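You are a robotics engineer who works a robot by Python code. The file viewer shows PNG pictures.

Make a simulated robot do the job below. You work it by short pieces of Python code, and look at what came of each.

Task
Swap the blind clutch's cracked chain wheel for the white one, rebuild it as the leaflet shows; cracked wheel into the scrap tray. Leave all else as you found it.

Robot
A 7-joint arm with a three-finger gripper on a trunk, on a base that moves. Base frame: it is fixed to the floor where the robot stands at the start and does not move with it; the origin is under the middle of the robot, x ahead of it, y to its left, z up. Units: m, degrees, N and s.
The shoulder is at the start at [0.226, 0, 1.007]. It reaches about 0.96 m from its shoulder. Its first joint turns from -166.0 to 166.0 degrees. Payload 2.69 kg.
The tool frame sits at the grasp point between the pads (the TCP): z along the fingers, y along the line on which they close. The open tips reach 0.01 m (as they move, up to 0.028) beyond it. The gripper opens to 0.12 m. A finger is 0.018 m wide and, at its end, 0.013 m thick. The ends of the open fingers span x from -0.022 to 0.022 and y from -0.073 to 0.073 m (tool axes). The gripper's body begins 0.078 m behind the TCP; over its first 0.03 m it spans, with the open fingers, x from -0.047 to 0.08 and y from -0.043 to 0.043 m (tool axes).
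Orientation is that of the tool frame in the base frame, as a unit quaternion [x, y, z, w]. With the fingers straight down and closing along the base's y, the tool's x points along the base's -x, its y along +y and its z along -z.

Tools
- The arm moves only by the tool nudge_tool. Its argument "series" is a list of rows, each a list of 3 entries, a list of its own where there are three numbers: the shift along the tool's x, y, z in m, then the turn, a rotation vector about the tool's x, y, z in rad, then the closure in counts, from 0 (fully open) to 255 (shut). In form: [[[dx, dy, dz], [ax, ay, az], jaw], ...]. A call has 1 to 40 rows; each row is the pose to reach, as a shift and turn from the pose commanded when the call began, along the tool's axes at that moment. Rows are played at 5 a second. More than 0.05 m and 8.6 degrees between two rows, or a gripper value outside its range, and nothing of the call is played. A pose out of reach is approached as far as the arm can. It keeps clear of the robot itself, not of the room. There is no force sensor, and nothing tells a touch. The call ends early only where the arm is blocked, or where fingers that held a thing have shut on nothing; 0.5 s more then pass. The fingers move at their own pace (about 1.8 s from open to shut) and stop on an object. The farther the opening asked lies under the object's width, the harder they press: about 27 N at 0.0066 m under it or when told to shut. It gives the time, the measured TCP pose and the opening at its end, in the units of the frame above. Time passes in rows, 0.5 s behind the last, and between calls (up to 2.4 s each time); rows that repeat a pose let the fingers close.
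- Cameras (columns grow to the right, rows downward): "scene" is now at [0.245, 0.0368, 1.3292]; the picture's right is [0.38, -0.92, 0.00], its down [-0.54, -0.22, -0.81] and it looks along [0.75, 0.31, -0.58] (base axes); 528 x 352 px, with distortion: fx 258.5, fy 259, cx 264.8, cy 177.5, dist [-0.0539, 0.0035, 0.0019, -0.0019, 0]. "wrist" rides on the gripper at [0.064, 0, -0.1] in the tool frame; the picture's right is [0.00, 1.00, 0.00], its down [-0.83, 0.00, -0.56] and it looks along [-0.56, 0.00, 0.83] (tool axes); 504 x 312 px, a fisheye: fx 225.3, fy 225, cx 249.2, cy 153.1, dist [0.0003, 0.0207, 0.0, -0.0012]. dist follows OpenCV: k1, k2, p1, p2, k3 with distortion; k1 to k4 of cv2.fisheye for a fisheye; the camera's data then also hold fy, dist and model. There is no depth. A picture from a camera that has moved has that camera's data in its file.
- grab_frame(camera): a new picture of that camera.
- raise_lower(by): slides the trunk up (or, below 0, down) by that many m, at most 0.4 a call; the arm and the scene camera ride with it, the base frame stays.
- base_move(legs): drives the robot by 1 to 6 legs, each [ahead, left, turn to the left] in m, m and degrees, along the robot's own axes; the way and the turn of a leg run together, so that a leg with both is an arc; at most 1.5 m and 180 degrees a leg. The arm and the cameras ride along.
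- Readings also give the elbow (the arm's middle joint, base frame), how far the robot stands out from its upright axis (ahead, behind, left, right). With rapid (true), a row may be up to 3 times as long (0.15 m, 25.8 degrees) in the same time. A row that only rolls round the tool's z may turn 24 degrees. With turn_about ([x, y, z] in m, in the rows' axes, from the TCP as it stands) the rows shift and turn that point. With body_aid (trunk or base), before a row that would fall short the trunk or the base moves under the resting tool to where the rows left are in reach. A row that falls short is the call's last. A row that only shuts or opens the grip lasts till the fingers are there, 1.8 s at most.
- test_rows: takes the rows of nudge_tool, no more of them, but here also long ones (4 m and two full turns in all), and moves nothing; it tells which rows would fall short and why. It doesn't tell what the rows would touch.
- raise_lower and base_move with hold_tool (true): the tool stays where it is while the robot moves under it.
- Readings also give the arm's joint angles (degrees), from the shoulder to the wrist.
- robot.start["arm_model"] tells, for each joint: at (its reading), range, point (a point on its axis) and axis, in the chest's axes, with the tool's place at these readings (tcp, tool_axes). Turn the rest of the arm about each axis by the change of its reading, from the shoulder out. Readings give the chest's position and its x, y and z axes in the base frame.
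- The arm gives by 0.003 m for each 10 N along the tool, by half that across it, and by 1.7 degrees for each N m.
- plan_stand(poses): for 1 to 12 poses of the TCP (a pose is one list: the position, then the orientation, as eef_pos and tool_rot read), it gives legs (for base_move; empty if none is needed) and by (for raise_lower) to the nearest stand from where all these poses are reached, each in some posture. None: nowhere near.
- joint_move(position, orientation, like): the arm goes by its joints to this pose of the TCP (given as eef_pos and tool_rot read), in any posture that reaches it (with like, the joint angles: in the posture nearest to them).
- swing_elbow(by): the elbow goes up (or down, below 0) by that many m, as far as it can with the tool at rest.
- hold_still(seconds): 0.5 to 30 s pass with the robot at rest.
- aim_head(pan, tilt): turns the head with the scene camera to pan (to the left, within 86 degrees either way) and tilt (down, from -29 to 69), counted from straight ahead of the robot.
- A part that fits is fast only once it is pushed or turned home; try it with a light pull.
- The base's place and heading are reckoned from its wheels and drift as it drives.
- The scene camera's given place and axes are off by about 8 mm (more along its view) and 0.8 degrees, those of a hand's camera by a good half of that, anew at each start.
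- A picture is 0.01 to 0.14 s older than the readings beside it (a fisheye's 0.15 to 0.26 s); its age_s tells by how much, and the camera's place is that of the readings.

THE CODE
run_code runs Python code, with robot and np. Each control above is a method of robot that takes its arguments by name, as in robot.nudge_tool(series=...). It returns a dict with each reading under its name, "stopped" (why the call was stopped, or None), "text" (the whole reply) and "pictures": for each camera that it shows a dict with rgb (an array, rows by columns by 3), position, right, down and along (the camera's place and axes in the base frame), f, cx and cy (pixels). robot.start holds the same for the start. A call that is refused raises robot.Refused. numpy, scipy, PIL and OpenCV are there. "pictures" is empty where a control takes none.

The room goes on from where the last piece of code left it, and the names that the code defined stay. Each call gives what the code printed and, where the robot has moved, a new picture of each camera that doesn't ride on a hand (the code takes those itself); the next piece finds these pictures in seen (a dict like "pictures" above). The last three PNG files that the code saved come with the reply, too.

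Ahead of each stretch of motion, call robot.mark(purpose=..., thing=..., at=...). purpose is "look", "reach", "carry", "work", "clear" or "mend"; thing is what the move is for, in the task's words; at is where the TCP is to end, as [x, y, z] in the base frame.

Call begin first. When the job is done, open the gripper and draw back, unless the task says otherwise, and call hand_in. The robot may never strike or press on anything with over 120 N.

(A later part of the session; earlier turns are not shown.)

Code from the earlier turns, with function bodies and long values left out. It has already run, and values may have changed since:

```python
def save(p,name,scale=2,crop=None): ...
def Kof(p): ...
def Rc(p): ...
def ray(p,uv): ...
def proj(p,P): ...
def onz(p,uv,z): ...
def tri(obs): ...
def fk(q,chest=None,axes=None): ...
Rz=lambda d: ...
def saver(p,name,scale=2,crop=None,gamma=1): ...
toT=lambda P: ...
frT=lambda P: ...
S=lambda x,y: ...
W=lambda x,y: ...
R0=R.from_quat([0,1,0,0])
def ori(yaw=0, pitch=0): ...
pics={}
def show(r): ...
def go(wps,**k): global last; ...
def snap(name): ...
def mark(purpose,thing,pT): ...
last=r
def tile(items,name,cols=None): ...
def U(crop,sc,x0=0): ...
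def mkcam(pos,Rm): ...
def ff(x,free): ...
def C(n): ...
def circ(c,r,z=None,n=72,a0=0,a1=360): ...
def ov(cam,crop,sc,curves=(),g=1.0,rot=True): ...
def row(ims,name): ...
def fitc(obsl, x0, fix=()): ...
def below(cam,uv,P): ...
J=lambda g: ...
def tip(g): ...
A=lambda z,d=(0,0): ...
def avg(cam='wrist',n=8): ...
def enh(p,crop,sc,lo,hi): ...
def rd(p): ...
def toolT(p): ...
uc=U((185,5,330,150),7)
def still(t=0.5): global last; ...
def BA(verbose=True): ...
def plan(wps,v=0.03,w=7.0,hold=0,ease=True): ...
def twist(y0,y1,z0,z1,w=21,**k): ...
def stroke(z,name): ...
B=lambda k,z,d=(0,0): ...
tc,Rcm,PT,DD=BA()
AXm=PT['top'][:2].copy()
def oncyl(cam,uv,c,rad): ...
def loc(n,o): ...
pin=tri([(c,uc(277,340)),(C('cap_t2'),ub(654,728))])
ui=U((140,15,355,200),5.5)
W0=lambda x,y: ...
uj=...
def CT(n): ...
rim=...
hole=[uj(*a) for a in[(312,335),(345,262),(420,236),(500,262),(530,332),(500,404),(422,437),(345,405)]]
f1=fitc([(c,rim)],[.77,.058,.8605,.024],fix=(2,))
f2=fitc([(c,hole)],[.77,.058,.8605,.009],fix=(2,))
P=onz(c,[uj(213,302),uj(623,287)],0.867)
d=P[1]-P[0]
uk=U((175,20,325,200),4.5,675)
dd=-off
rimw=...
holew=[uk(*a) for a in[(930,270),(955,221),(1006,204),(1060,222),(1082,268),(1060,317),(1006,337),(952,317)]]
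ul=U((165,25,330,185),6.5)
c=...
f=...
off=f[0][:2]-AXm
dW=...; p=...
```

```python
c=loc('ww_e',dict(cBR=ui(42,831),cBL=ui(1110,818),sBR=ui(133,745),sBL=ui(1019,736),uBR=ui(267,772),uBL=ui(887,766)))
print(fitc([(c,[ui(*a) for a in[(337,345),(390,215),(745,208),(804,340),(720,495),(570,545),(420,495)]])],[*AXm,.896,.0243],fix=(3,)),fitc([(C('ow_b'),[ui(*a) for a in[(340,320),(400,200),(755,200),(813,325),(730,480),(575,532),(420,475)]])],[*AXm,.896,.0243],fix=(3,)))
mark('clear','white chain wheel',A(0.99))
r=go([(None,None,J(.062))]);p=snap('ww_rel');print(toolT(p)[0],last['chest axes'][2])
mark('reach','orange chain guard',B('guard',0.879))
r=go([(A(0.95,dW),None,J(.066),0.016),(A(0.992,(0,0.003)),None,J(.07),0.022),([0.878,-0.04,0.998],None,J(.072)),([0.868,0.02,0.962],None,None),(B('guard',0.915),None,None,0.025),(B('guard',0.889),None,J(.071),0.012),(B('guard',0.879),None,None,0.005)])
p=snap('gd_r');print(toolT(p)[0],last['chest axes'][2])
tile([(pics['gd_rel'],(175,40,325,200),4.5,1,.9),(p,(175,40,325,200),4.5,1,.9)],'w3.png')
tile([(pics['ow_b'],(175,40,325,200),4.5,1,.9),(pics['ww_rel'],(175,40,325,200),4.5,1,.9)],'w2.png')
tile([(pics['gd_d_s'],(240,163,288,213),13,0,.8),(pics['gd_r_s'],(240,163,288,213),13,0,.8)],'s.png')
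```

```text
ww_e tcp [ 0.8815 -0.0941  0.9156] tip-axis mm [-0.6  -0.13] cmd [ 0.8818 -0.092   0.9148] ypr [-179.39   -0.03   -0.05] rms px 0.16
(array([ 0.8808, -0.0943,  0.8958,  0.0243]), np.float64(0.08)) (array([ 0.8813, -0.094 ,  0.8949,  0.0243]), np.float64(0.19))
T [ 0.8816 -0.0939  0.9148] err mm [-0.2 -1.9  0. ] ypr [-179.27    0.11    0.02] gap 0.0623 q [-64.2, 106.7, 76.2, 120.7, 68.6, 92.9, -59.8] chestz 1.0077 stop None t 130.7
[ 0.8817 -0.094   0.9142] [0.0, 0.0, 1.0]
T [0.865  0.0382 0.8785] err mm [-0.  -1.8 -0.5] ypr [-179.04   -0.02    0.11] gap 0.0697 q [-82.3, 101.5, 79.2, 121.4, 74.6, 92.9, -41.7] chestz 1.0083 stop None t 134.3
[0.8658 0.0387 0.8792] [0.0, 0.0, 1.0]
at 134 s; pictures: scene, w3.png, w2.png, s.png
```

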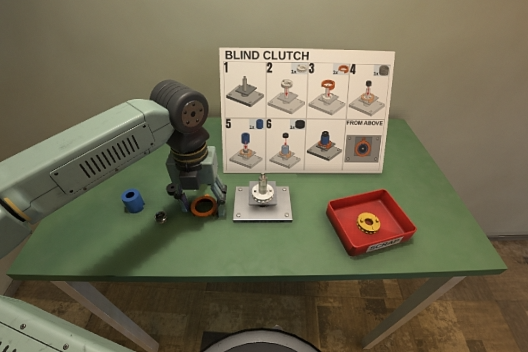

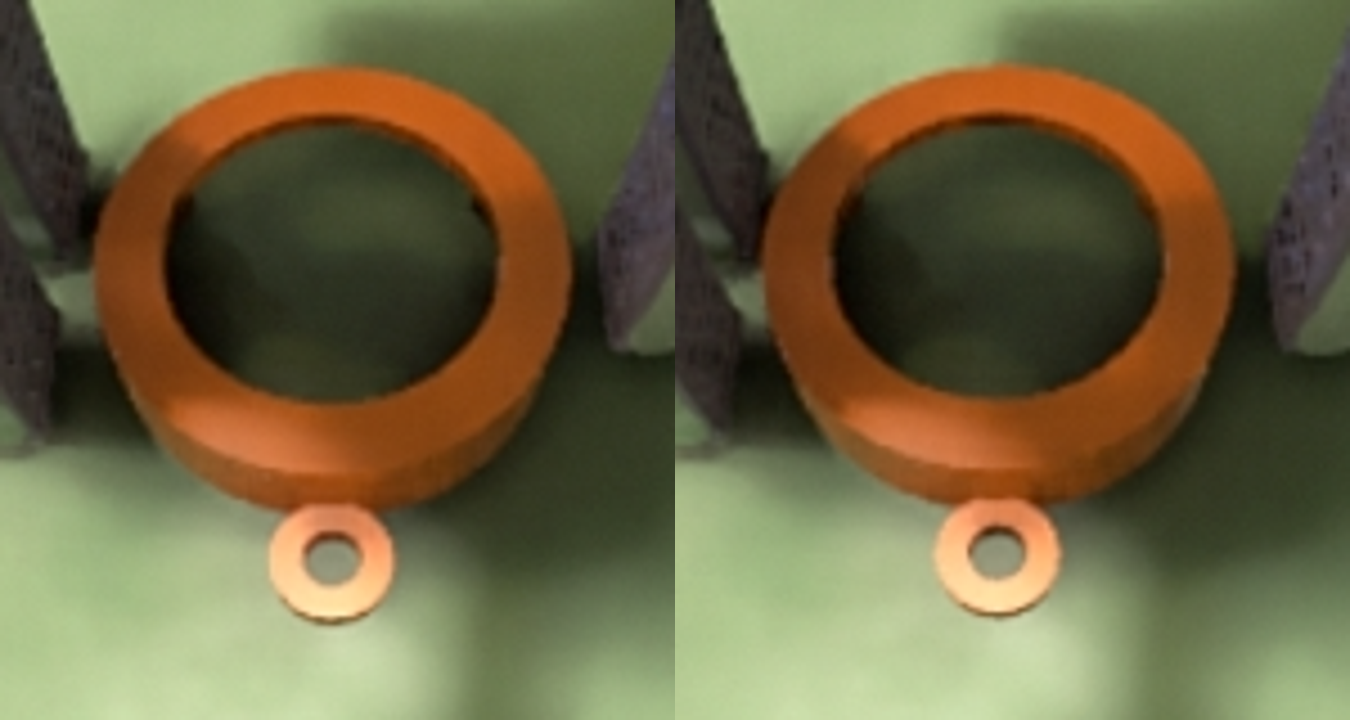

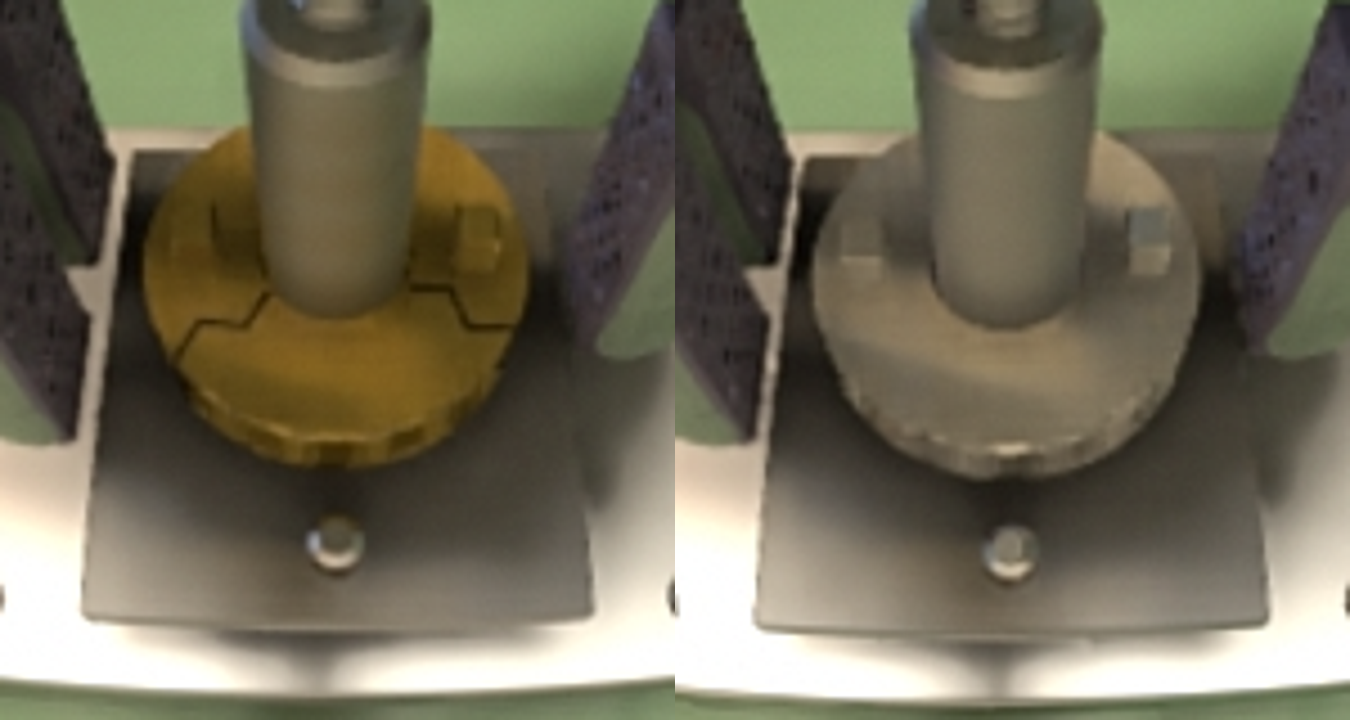

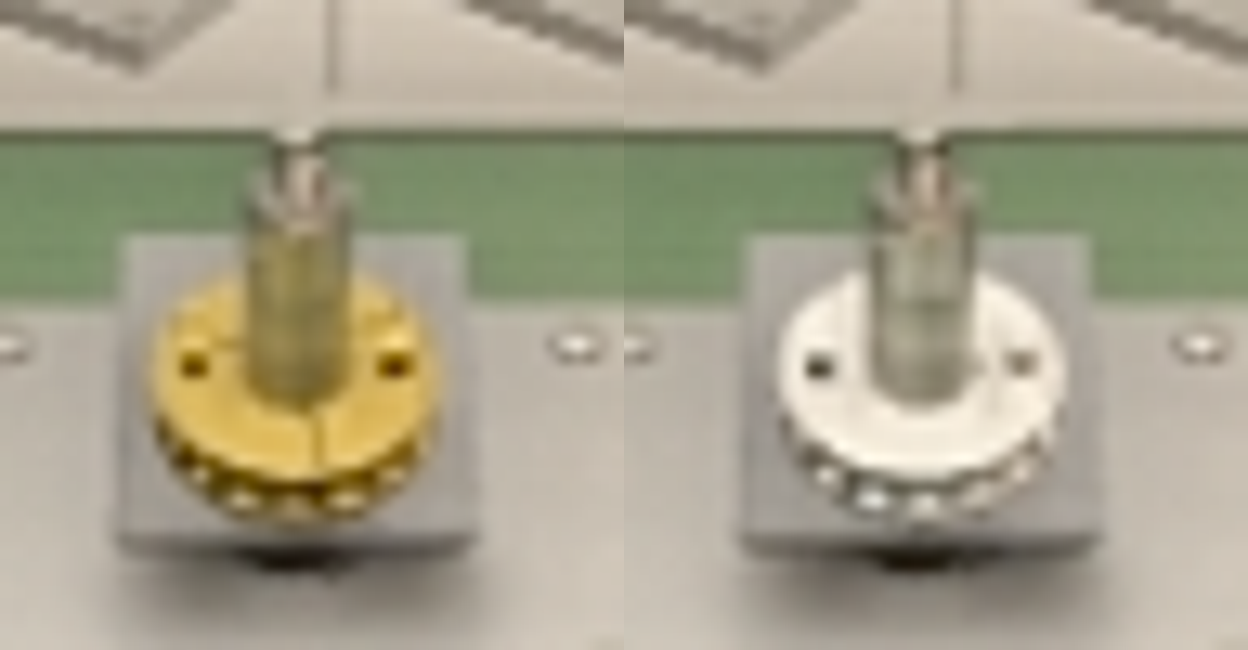

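```python
dd=np.array([-0.0004,-0.001])
r=go([(B('guard',0.879,dd),None,J(.051))]);snap('gd_r2')
dG=np.array([0.0,0.0005])
mark('carry','orange chain guard',A(0.915))
r=go([(B('guard',0.895,dd),None,None,0.012),([0.868,0.025,0.96],None,None),([0.878,-0.05,1.003],None,None),(A(1.0,(0,0.004)),ori(181.2),None,0.022),(A(0.985,dG),None,None,0.014),(A(0.931,dG),None,None,0.014)],hold=1)
p=snap('gd_c');print(toolT(p)[0],last['chest axes'][2])
tile([(p,(140,15,355,200),5.5,1,.9)],'w2.png')
```

```text
T [0.8655 0.0377 0.8791] err mm [ 0.9 -1.3  0.1] ypr [-179.04   -0.02    0.11] gap 0.0569 q [-82.2, 101.5, 79.2, 121.5, 74.5, 92.9, -41.8] chestz 1.0083 stop None t 135.2
T [ 0.881  -0.0938  0.9294] err mm [-0.8 -1.7 -1.6] ypr [-179.04   -0.02    0.11] gap 0.0569 q [-64.3, 107.6, 74.4, 119.7, 67.0, 94.1, -59.8] chestz 1.0085 stop None t 138.8
[ 0.8818 -0.094   0.9305] [0.0, 0.0, 1.0]
at 139 s; pictures: scene, w2.png
```

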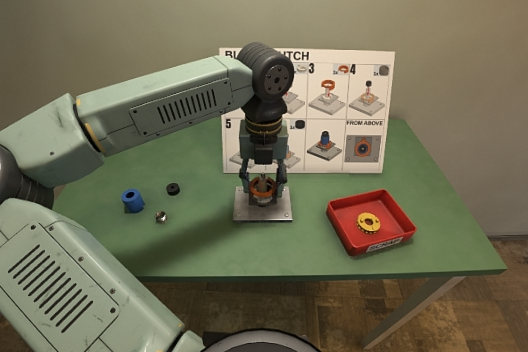

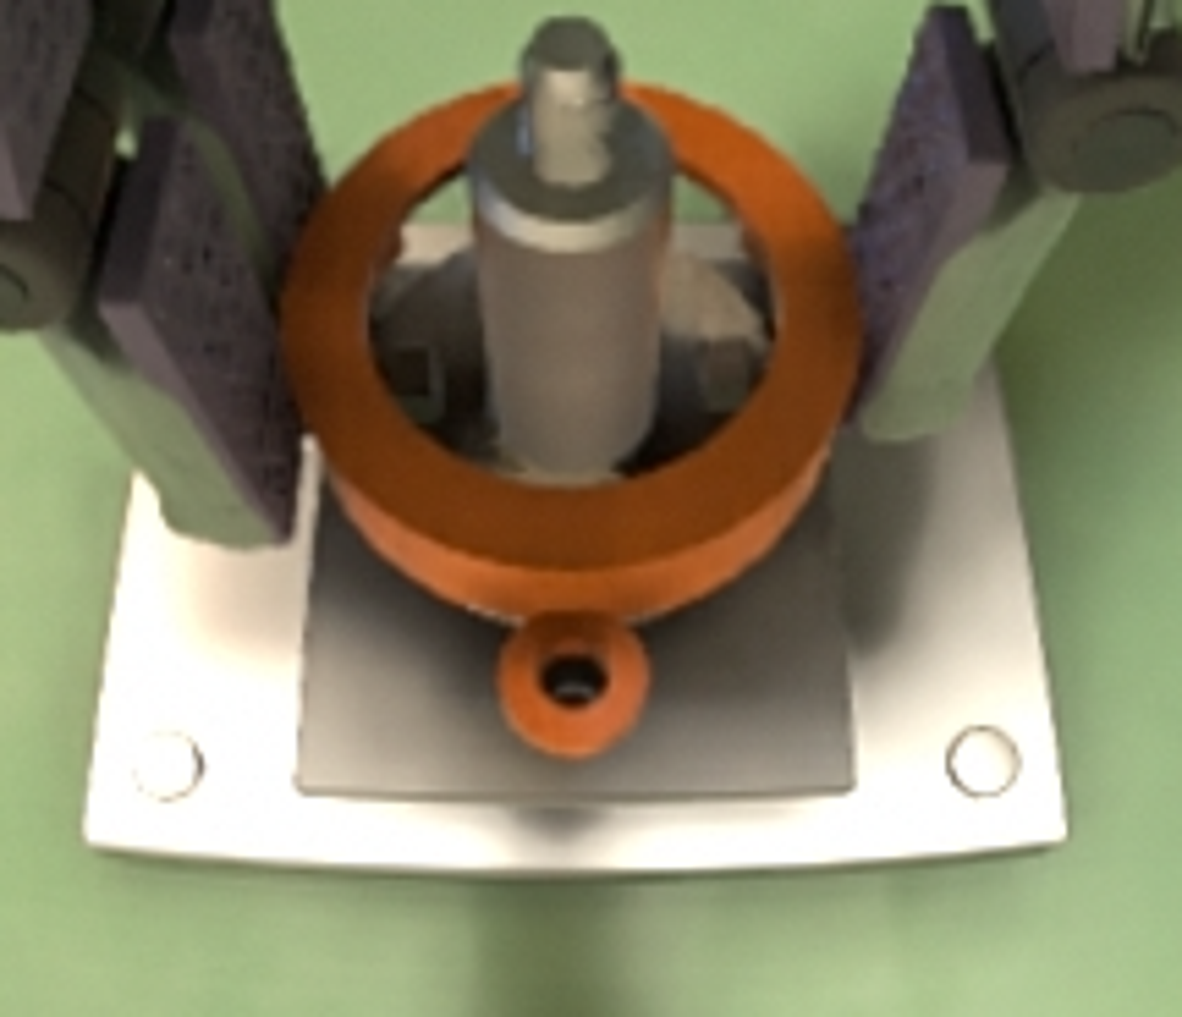

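```python
c=loc('gd_c',dict(top=ui(571,43),cBR=ui(83,842),cBL=ui(1067,838),sBR=ui(167,764),sBL=ui(983,759),uBR=ui(296,794),uBL=ui(857,792)))
h=c['t'][2]-0.9140
f=fitc([(c,[ui(*a) for a in[(281,325),(330,192),(430,112),(720,112),(812,192),(863,325),(800,475),(690,550),(572,572),(455,550),(345,475)]])],[*AXm,.8997+h,.0292],fix=(2,));print(f)
eye=onz(c,ui(573,682),0.8894+h);print('ring off',(f[0][:2]-AXm)*1000,'eye off',(eye[:2]-pin[0][:2])*1000)
print('pin',tri([(C('drum_a'),uc(277,340)),(C('ww_e'),ui(573,673)),(C('ow_b'),ui(576,657))]))
off=(f[0][:2]-AXm+eye[:2]-pin[0][:2])/2
if np.linalg.norm(off)<0.003:
    dG=dG-0.9*off
    r=go([(A(0.928,dG),None,None,0.002),(A(0.914,dG),None,None,0.003)])
    p=snap('gd_e');print(toolT(p)[0],last['chest axes'][2])
    tile([(pics['gd_g'],(175,40,325,200),4.5,1,.9),(p,(175,40,325,200),4.5,1,.9)],'w2.png')
```

```text
gd_c tcp [ 0.8815 -0.094   0.9294] tip-axis mm [-0.51 -0.13] cmd [ 0.8818 -0.0921  0.931 ] ypr [-179.01    0.      0.09] rms px 0.3
(array([ 0.881 , -0.0941,  0.9151,  0.029 ]), np.float64(0.17))
ring off [-1.0713 -0.1845] eye off [ 0.2051 -0.1426]
pin (array([ 0.9172, -0.0932,  0.8925]), [array([-0.4,  0.4]), array([-0.6, -0.5]), array([-0.1,  0. ])])
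T [ 0.8816 -0.093   0.9141] err mm [-0.5 -1.1  0.1] ypr [-178.93    0.07    0.25] gap 0.0569 q [-64.3, 106.6, 76.2, 120.7, 68.7, 92.7, -60.0] chestz 1.0085 stop None t 140.8
[ 0.8821 -0.0937  0.915 ] [-0.0001, 0.0, 1.0]
at 141 s; pictures: scene, w2.png
```

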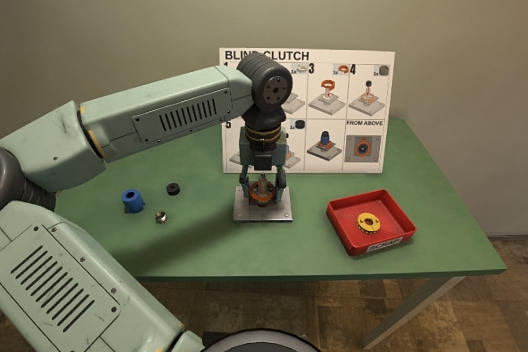

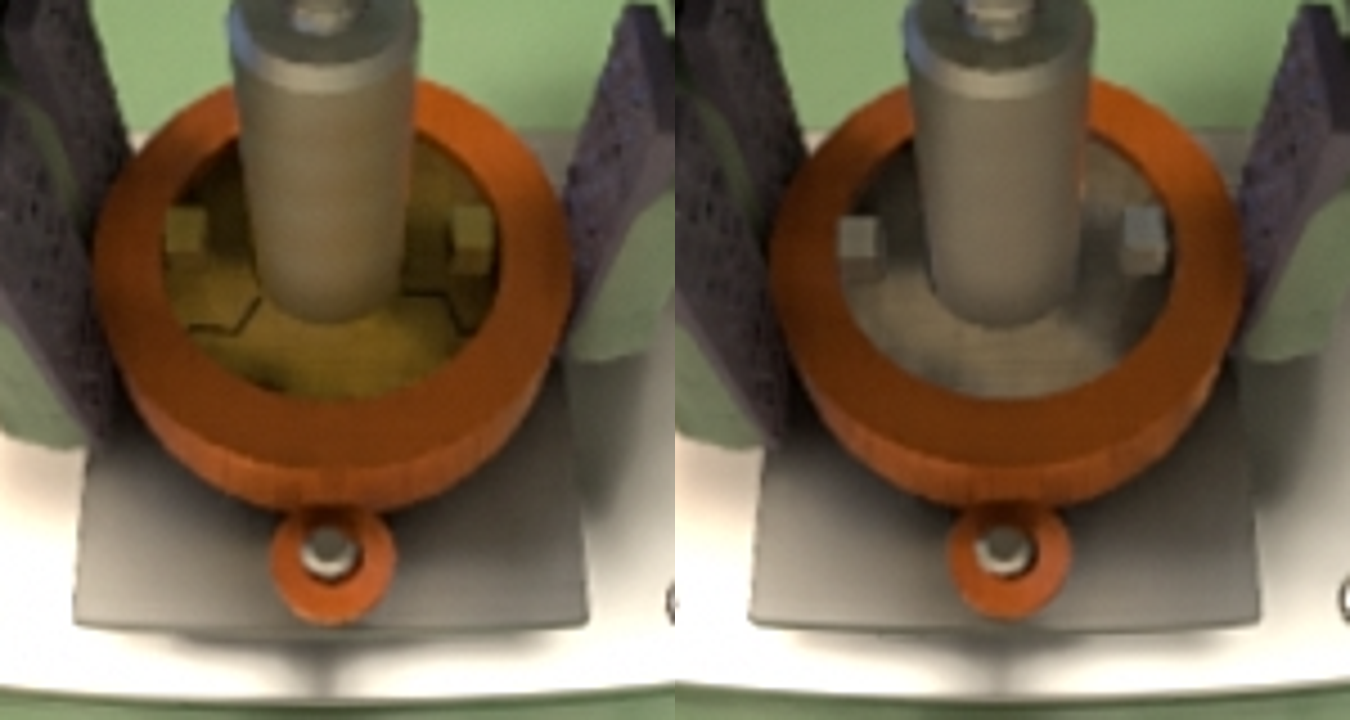

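```python
mark('clear','orange chain guard',A(0.99))
r=go([(A(0.9148,dG+[0,-0.0003]),None,J(.071))]);p=snap('gd_rel2')
mark('reach','spring',B('spring',0.8838))
r=go([(A(0.95,dG),None,None,0.016),(A(0.992,(0,0.003)),ori(186),J(.066),0.022),([0.875,-0.04,1.0],ori(210),J(.056)),([0.848,0.085,0.965],ori(260),J(.044)),(B('spring',0.92,(0,-0.002)),ori(278),J(.04),0.025),(B('spring',0.894),None,None,0.012),(B('spring',0.8838),None,None,0.005)],w=8.2)
p=snap('spr_r');print(toolT(p)[0],last['chest axes'][2])
tile([(pics['spr_rel'],(180,60,330,200),4.5,1,.9),(p,(180,60,330,200),4.5,1,.9)],'w3.png')
tile([(pics['spr_d_s'],(240,163,288,213),13,0,.8),(pics['spr_r_s'],(240,163,288,213),13,0,.8)],'s.png')
```

```text
T [ 0.8818 -0.0939  0.9126] err mm [-0.3 -1.6 -2.2] ypr [-178.93    0.07    0.25] gap 0.0711 q [-64.2, 106.6, 76.3, 120.8, 68.8, 92.6, -60.1] chestz 1.0084 stop None t 141.6
T [0.8355 0.1284 0.8831] err mm [ 0.5 -1.6 -0.7] ypr [-82.1   -0.1    0.06] gap 0.0404 q [-95.2, 108.2, 83.0, 118.8, 70.8, 87.0, -122.3] chestz 1.0085 stop None t 146.2
[0.8368 0.1289 0.8837] [0.0, 0.0, 1.0]
at 146 s; pictures: scene, w3.png, s.png
```

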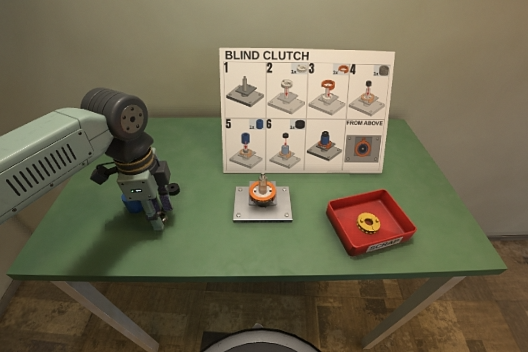

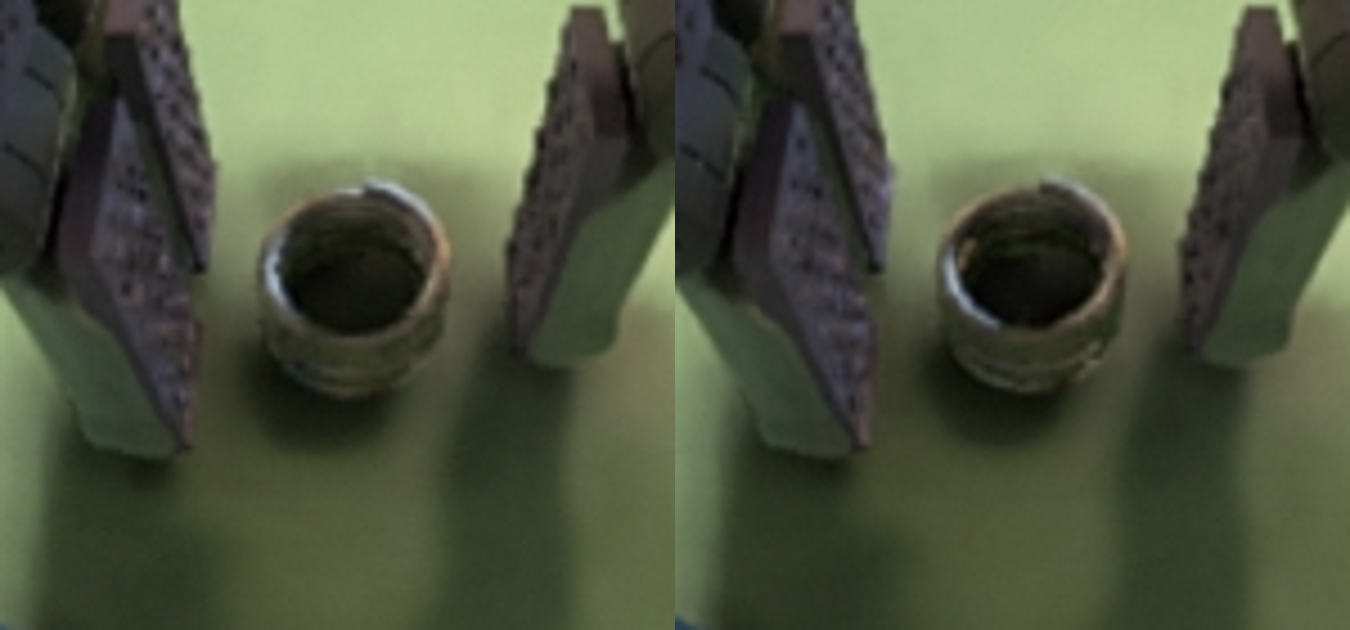

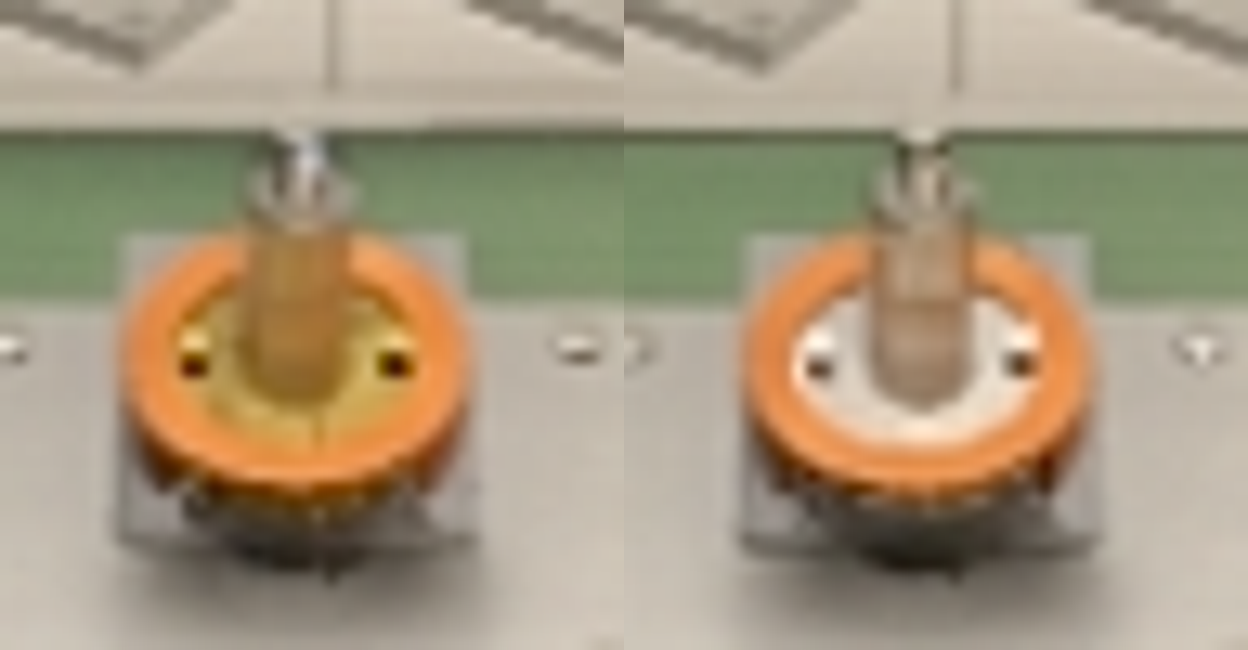

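```python
r=go([(None,None,J(.018))]);snap('spr_r2')
dS=np.array([0.0,0.0])
mark('carry','spring',A(0.9315))
r=go([(B('spring',0.9),None,None,0.012),([0.845,0.085,0.965],None,None),([0.875,-0.045,1.008],None,None),(A(1.005,(0,0.004)),None,None,0.022),(A(0.992,dS),None,None,0.01),(A(0.976,dS),None,None,0.007)],hold=1)
p=snap('spr_c');print(toolT(p)[0],last['chest axes'][2]);p['rgb']=avg()['rgb']
um=U((185,5,330,175),6.5)
tile([(p,(185,5,330,175),6.5,1,.9)],'w2.png')
tile([(pics['spr_up'],(215,100,285,170),9,1,.8),(p,(215,100,285,170),9,1,.8)],'w3.png')
```

```text
T [0.8356 0.1284 0.8828] err mm [ 0.6 -1.6 -1. ] ypr [-82.    -0.04   0.16] gap 0.0239 q [-95.2, 108.2, 83.1, 118.9, 70.8, 87.0, -122.3] chestz 1.0085 stop None t 147.4
T [ 0.8825 -0.0931  0.9759] err mm [ 0.7 -0.5 -0.1] ypr [-82.    -0.16  -0.04] gap 0.0239 q [-65.4, 114.1, 71.8, 115.7, 60.3, 94.4, -153.4] chestz 1.0066 stop None t 151.1
[ 0.8823 -0.0938  0.9753] [0.0, 0.0, 1.0]
frame diff 1.9643683862433863
at 151 s; pictures: scene, w2.png, w3.png
```

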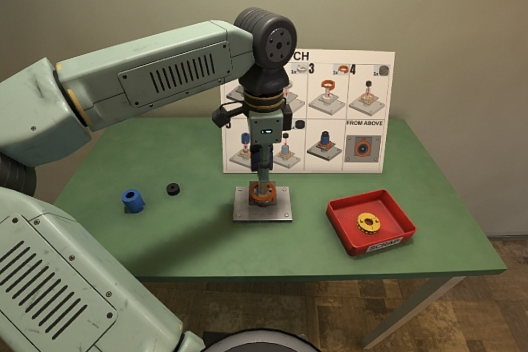

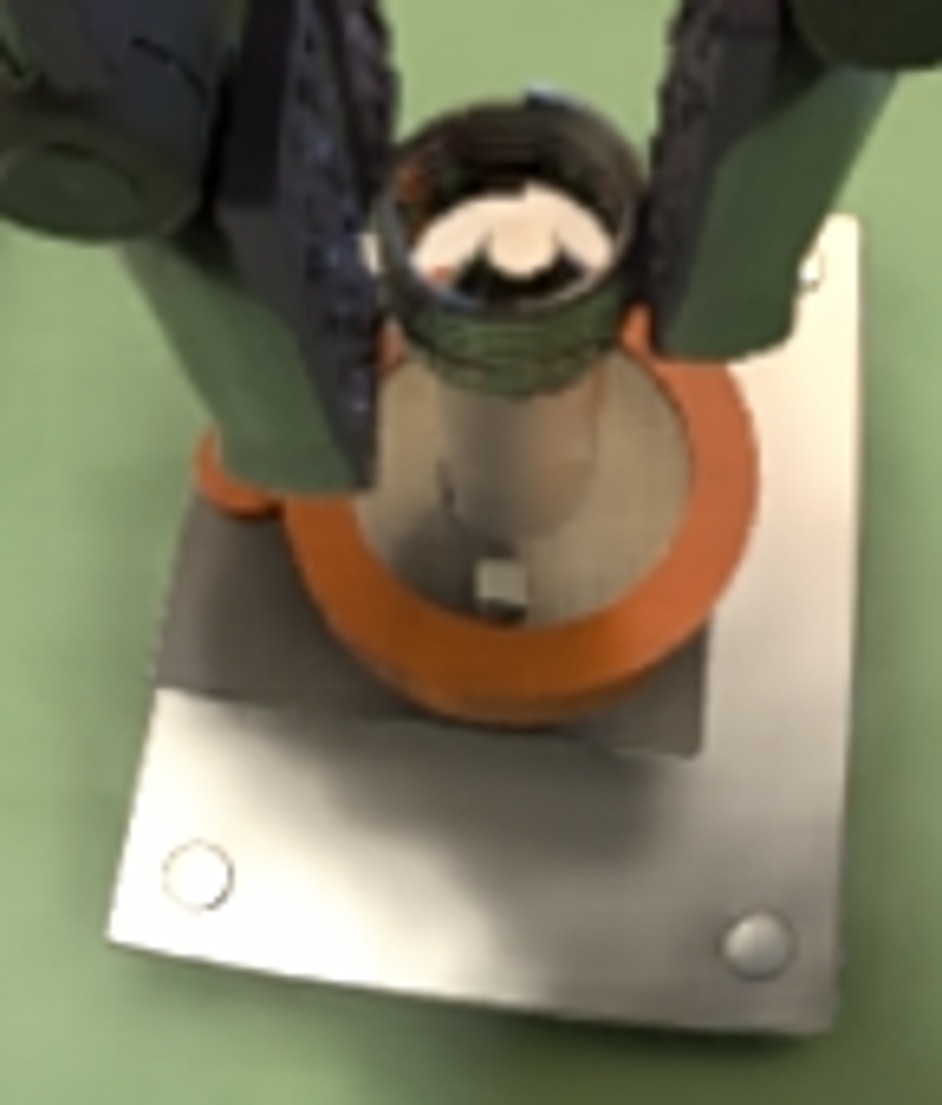

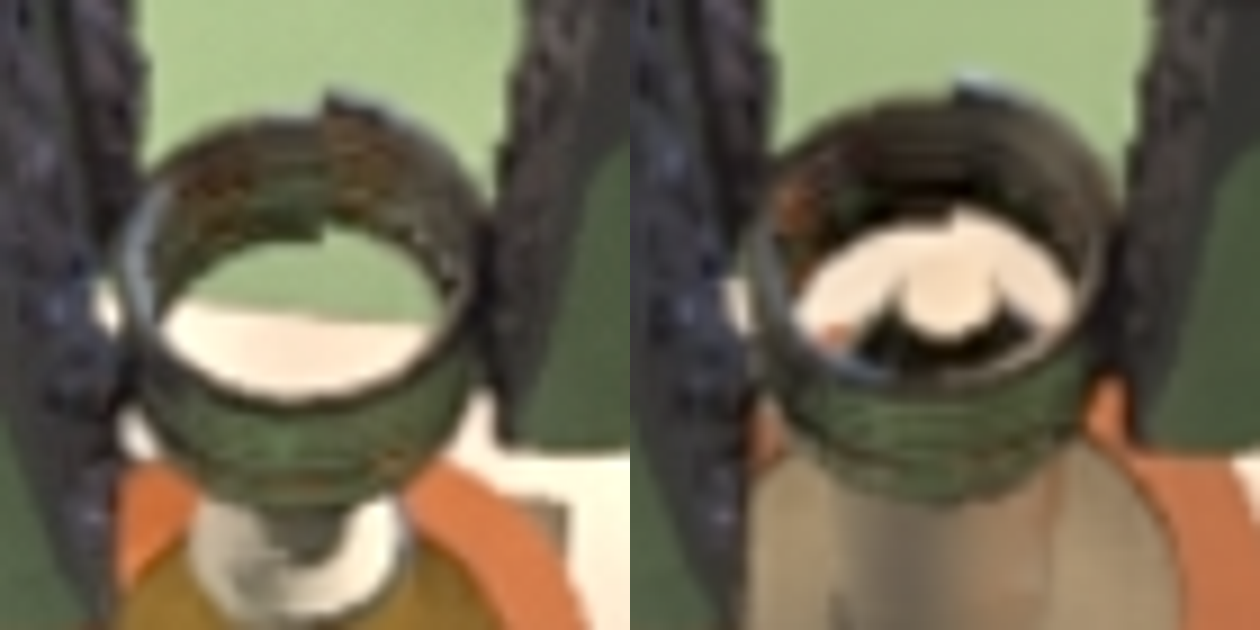

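```python
c=loc('spr_c',dict(top=um(521,245),cBL=um(105,939),cFL=um(832,1035),sBL=um(198,875),sFL=um(757,944),uBL=um(150,687),uFL=um(700,757),cFR=um(858,213)))
h=c['t'][2]-0.9312
f=fitc([(c,[um(*a) for a in[(375,220),(400,147),(450,112),(515,95),(590,112),(645,205),(615,275),(510,322),(410,290)]])],[*AXm,.9125+h,.012],fix=(2,));print(f)
f2=fitc([(c,[um(*a) for a in[(392,310),(440,378),(515,397),(585,378),(628,320)]])],[*AXm,.896+h,.0124],fix=(2,3));print(f2)
P=onz(c,[um(*a) for a in[(478,557),(527,561),(525,606),(473,602)]],0.9025);d=P[:,:2]-AXm;print(d*1000,np.degrees(np.arctan2(*d.mean(0)[::-1])))
off=(f[0][:2]+f2[0][:2])/2-AXm;print('off',off*1000)
if np.linalg.norm(off)<0.003:
    dS=dS-off*0.8
    r=go([(A(0.974,dS),None,None,0.002),(A(0.963,dS),None,None,0.004)])
    p=snap('spr_d2');t=toolT(p)[0];print(t,last['chest axes'][2])
    if t[2]<0.9645:
        r=go([(A(0.94,dS),None,None,0.009),(A(0.9315,dS),None,None,0.004)])
        p=snap('spr_e');t=toolT(p)[0];print(t,last['chest axes'][2])
    tile([(q,(195,60,305,200),4,1,.9) for q in(pics['spr_g'],pics['spr_d2'],p)],'w2.png')
```

```text
spr_c tcp [ 0.8826 -0.0938  0.9752] tip-axis mm [0.55 0.03] cmd [ 0.8818 -0.0926  0.976 ] ypr [-82.03  -0.16  -0.05] rms px 0.33
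(array([ 0.8832, -0.0953,  0.9565,  0.0117]), np.float64(0.26))
(array([ 0.8833, -0.0967,  0.94  ,  0.0124]), np.float64(0.21))
[[ 2.9623 13.6991]
 [-2.6878 13.3663]
 [-3.2306 18.8026]
 [ 2.6858 19.1881]] 90.23801325857694
off [ 1.1813 -2.0994]
T [ 0.8798 -0.0925  0.9628] err mm [-1.  -1.6 -0.2] ypr [-82.    -0.16  -0.04] gap 0.0239 q [-65.7, 113.4, 73.0, 117.1, 61.4, 93.1, -153.8] chestz 1.0066 stop None t 152.5
[ 0.8812 -0.0929  0.9619] [0.0, 0.0, 1.0]
T [ 0.8804 -0.0919  0.9306] err mm [-0.5 -1.  -0.9] ypr [-82.1   -0.16  -0.04] gap 0.0239 q [-65.5, 111.2, 76.2, 119.6, 64.8, 90.7, -154.9] chestz 1.0063 stop None t 154.0
[ 0.8812 -0.0928  0.93  ] [0.0, 0.0, 1.0]
at 154 s; pictures: scene, w2.png
```

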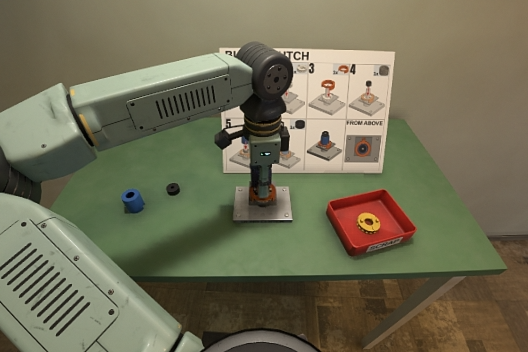

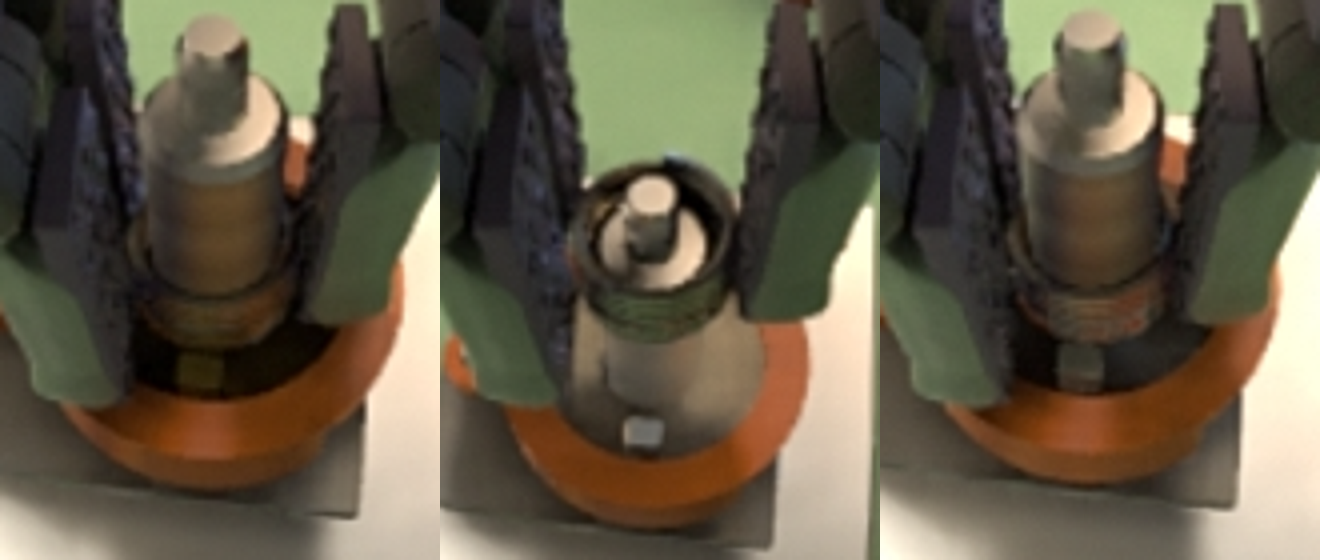

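```python
dS=dS+[0.0003,-0.0004]
mark('clear','spring',A(0.99))
r=go([(A(0.9315,dS),None,J(.037))]);p=snap('spr_rel2')
mark('reach','blue drum',B('drum',0.8965))
r=go([(A(0.96,dS),None,J(.042),0.016),(A(0.995,(0,0.004)),None,J(.046),0.022),([0.88,-0.04,1.002],None,J(.05)),([0.874,0.14,0.985],None,J(.053)),(B('drum',0.945,(0,-0.002)),None,None,0.025),(B('drum',0.908),None,None,0.014),(B('drum',0.8965),None,None,0.006)])
p=snap('drum_r');print(toolT(p)[0],last['chest axes'][2])
tile([(pics['drum_rel'],(180,60,330,200),4.5,1,.9),(p,(180,60,330,200),4.5,1,.9)],'w3.png')
tile([(pics['spr_b'],(180,60,330,200),4.5,1,.9),(pics['spr_rel2'],(180,60,330,200),4.5,1,.9)],'w2.png')
tile([(pics['drum_d_s'],(240,163,288,213),13,0,.8),(pics['drum_r_s'],(240,163,288,213),13,0,.8)],'s.png')
```

```text
T [ 0.8803 -0.0919  0.9308] err mm [-0.9 -0.6 -0.7] ypr [-82.    -0.16  -0.04] gap 0.0371 q [-65.5, 111.2, 76.2, 119.7, 64.7, 90.7, -154.9] chestz 1.0063 stop None t 154.8
T [0.8701 0.1983 0.8945] err mm [ 0.1 -1.7 -2. ] ypr [-82.1   -0.26   0.02] gap 0.0524 q [-91.2, 101.2, 80.4, 104.3, 76.6, 96.3, -112.7] chestz 1.0069 stop None t 159.4
[0.8704 0.1982 0.8952] [0.0, 0.0, 1.0]
at 159 s; pictures: scene, w3.png, w2.png, s.png
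```

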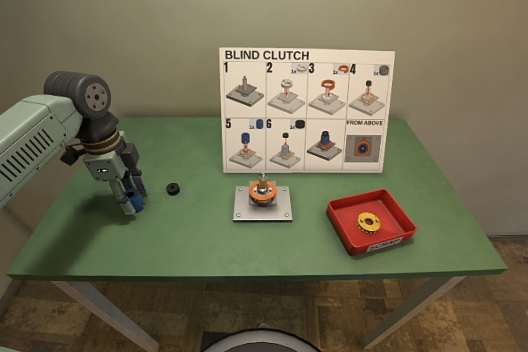

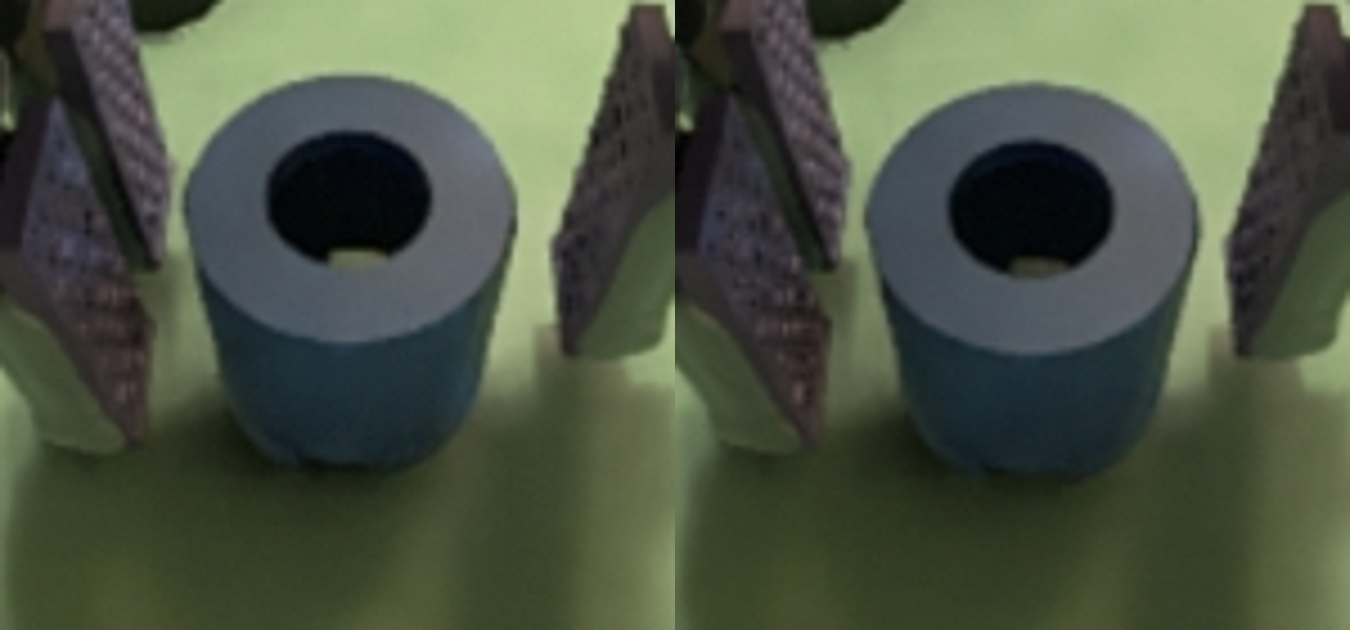

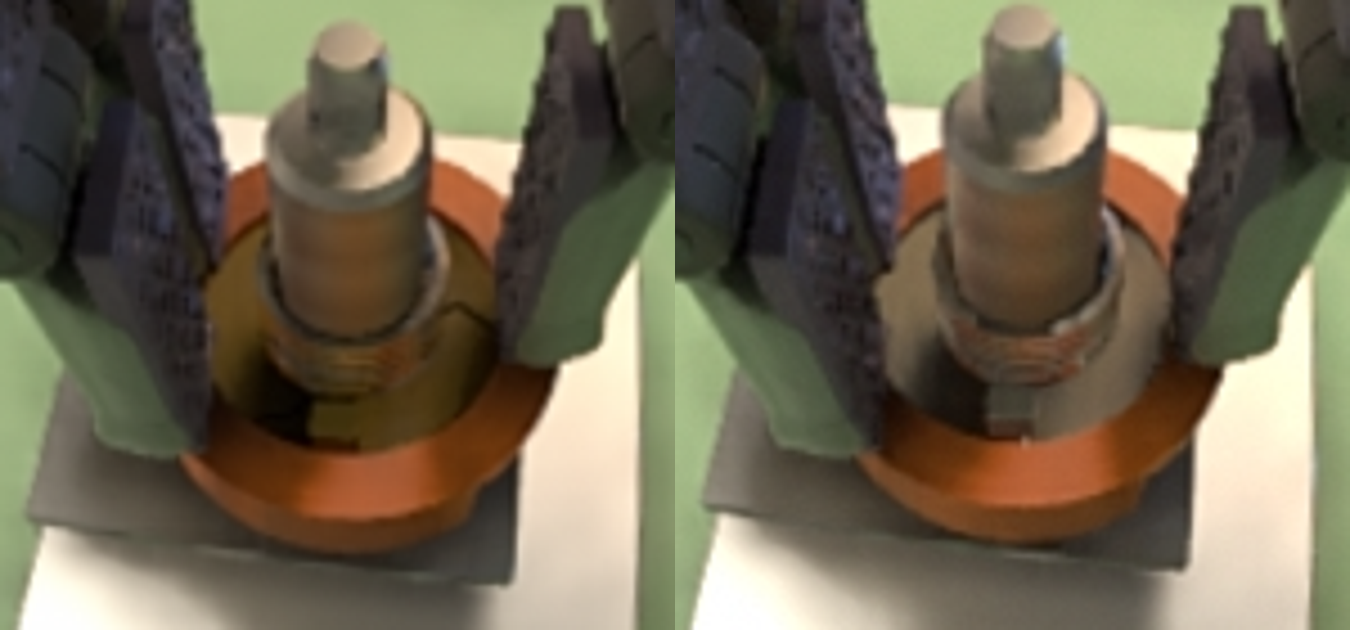

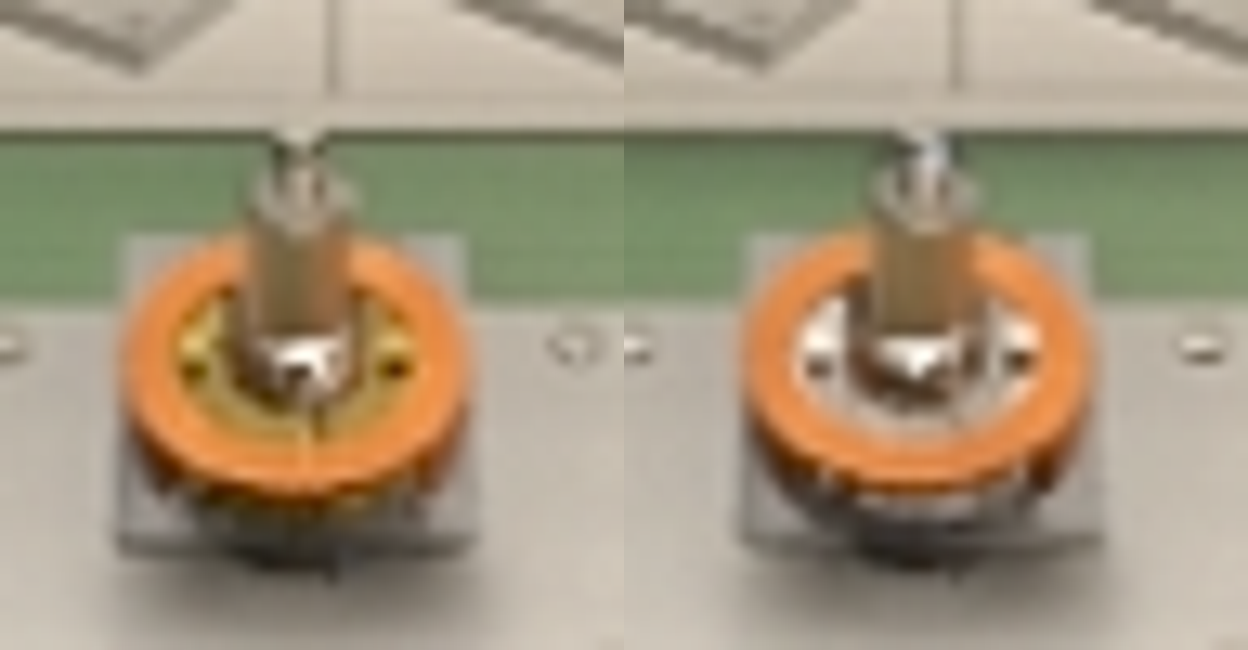

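```python
dd=np.array([-0.0006,0.0007])
r=go([(B('drum',0.8962,dd),None,J(.027))]);snap('drum_r2')
dD=np.array([-0.0003,0.0])
mark('carry','blue drum',A(0.9435))
r=go([(B('drum',0.912,dd),None,None,0.012),([0.873,0.15,0.975],None,None),([0.88,-0.04,1.022],ori(276.5),None),(A(1.02,(0,0.004)),None,None,0.022),(A(1.005,dD),None,None,0.01),(A(0.966,dD),None,None,0.01)],hold=1)
p=snap('drum_c');print(toolT(p)[0],last['chest axes'][2]);p['rgb']=avg()['rgb']
un=U((180,5,330,190),6)
tile([(p,(180,5,330,190),6,1,.8)],'w2.png')
```

```text
T [0.8707 0.1987 0.8946] err mm [ 1.3 -2.  -1.6] ypr [-82.1   -0.26   0.02] gap 0.0379 q [-91.4, 101.2, 80.4, 104.4, 76.6, 96.3, -112.6] chestz 1.0069 stop None t 160.4
T [ 0.8806 -0.0946  0.9655] err mm [-0.9 -2.  -0.5] ypr [-83.44  -0.1    0.06] gap 0.0379 q [-65.4, 113.8, 72.9, 116.8, 61.2, 93.2, -152.5] chestz 1.0084 stop None t 164.9
[ 0.882  -0.0948  0.9656] [0.0, 0.0001, 1.0]
frame diff 5.346925451092118
at 165 s; pictures: scene, w2.png
```

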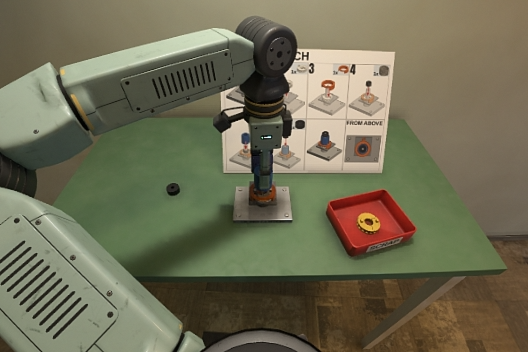

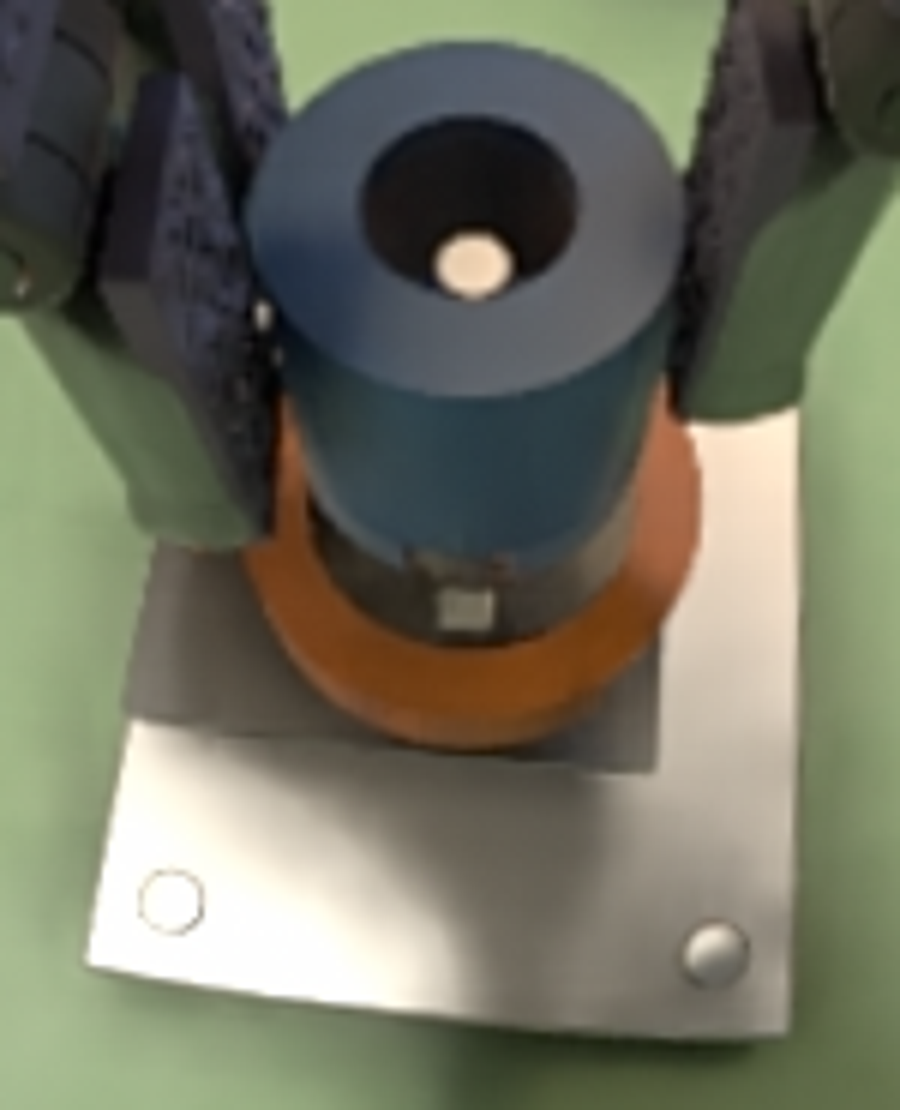

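```python
c=loc('drum_c',dict(top=un(475,264),cBL=un(86,965),cFL=un(789,1035),sBL=un(171,901),sFL=un(716,955),uBL=un(122,717),uFL=un(658,773)))
h=c['t'][2]-0.9435
f=fitc([(c,[un(*a) for a in[(246,228),(300,112),(380,57),(468,40),(560,57),(635,112),(687,225),(620,342),(468,397),(320,345)]])],[*AXm,.939+h,.0186],fix=(2,));print(f)
f2=fitc([(c,[un(*a) for a in[(359,207),(395,137),(468,113),(545,137),(580,205),(545,272),(395,272)]])],[*AXm,.939+h,.0094],fix=(2,));print(f2)
cen=(f[0][:2]+f2[0][:2])/2;off=cen-AXm;print('off',off*1000)
P=onz(c,un(466,609),0.9025);d=P[:2]-AXm;lug=np.degrees(np.arctan2(d[1],d[0]));print('lug',lug)
nn=[oncyl(c,un(*a),cen,0.0187) for a in[(406,558),(509,562)]];print(nn)
dy=float(np.clip(lug-(nn[0][0]+nn[1][0])/2,-4,4));print(dy)
if np.linalg.norm(off)<0.003:
    dD=dD-off*0.8
    r=go([(A(0.963,dD),ori(276.5+dy*.7),None,0.002),(A(0.943,dD),None,None,0.003)])
    p=snap('drum_e');t=toolT(p)[0];print(t,last['chest axes'][2])
    tile([(pics['drum_g'],(180,5,330,190),4.5,1,.9),(p,(180,5,330,190),4.5,1,.9)],'w2.png')
```

```text
drum_c tcp [ 0.8821 -0.0942  0.9654] tip-axis mm [ 0.04 -0.35] cmd [ 0.8815 -0.0926  0.966 ] ypr [-83.41  -0.11   0.04] rms px 0.29
(array([ 0.8827, -0.0945,  0.9609,  0.0184]), np.float64(0.27))
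(array([ 0.8825, -0.0948,  0.9609,  0.0095]), np.float64(0.04))
off [ 0.551  -0.7527]
lug 92.72093729140845
[(75.3, 0.9202), (109.0, 0.9215)]
0.5709372914084412
T [ 0.8812 -0.093   0.9428] err mm [ 0.2 -1.  -0.2] ypr [-83.44  -0.1    0.06] gap 0.0379 q [-65.4, 112.0, 74.8, 118.7, 63.5, 91.9, -153.4] chestz 1.0079 stop None t 167.3
[ 0.8811 -0.0931  0.9437] [-0.0001, -0.0001, 1.0]
at 167 s; pictures: scene, w2.png
```

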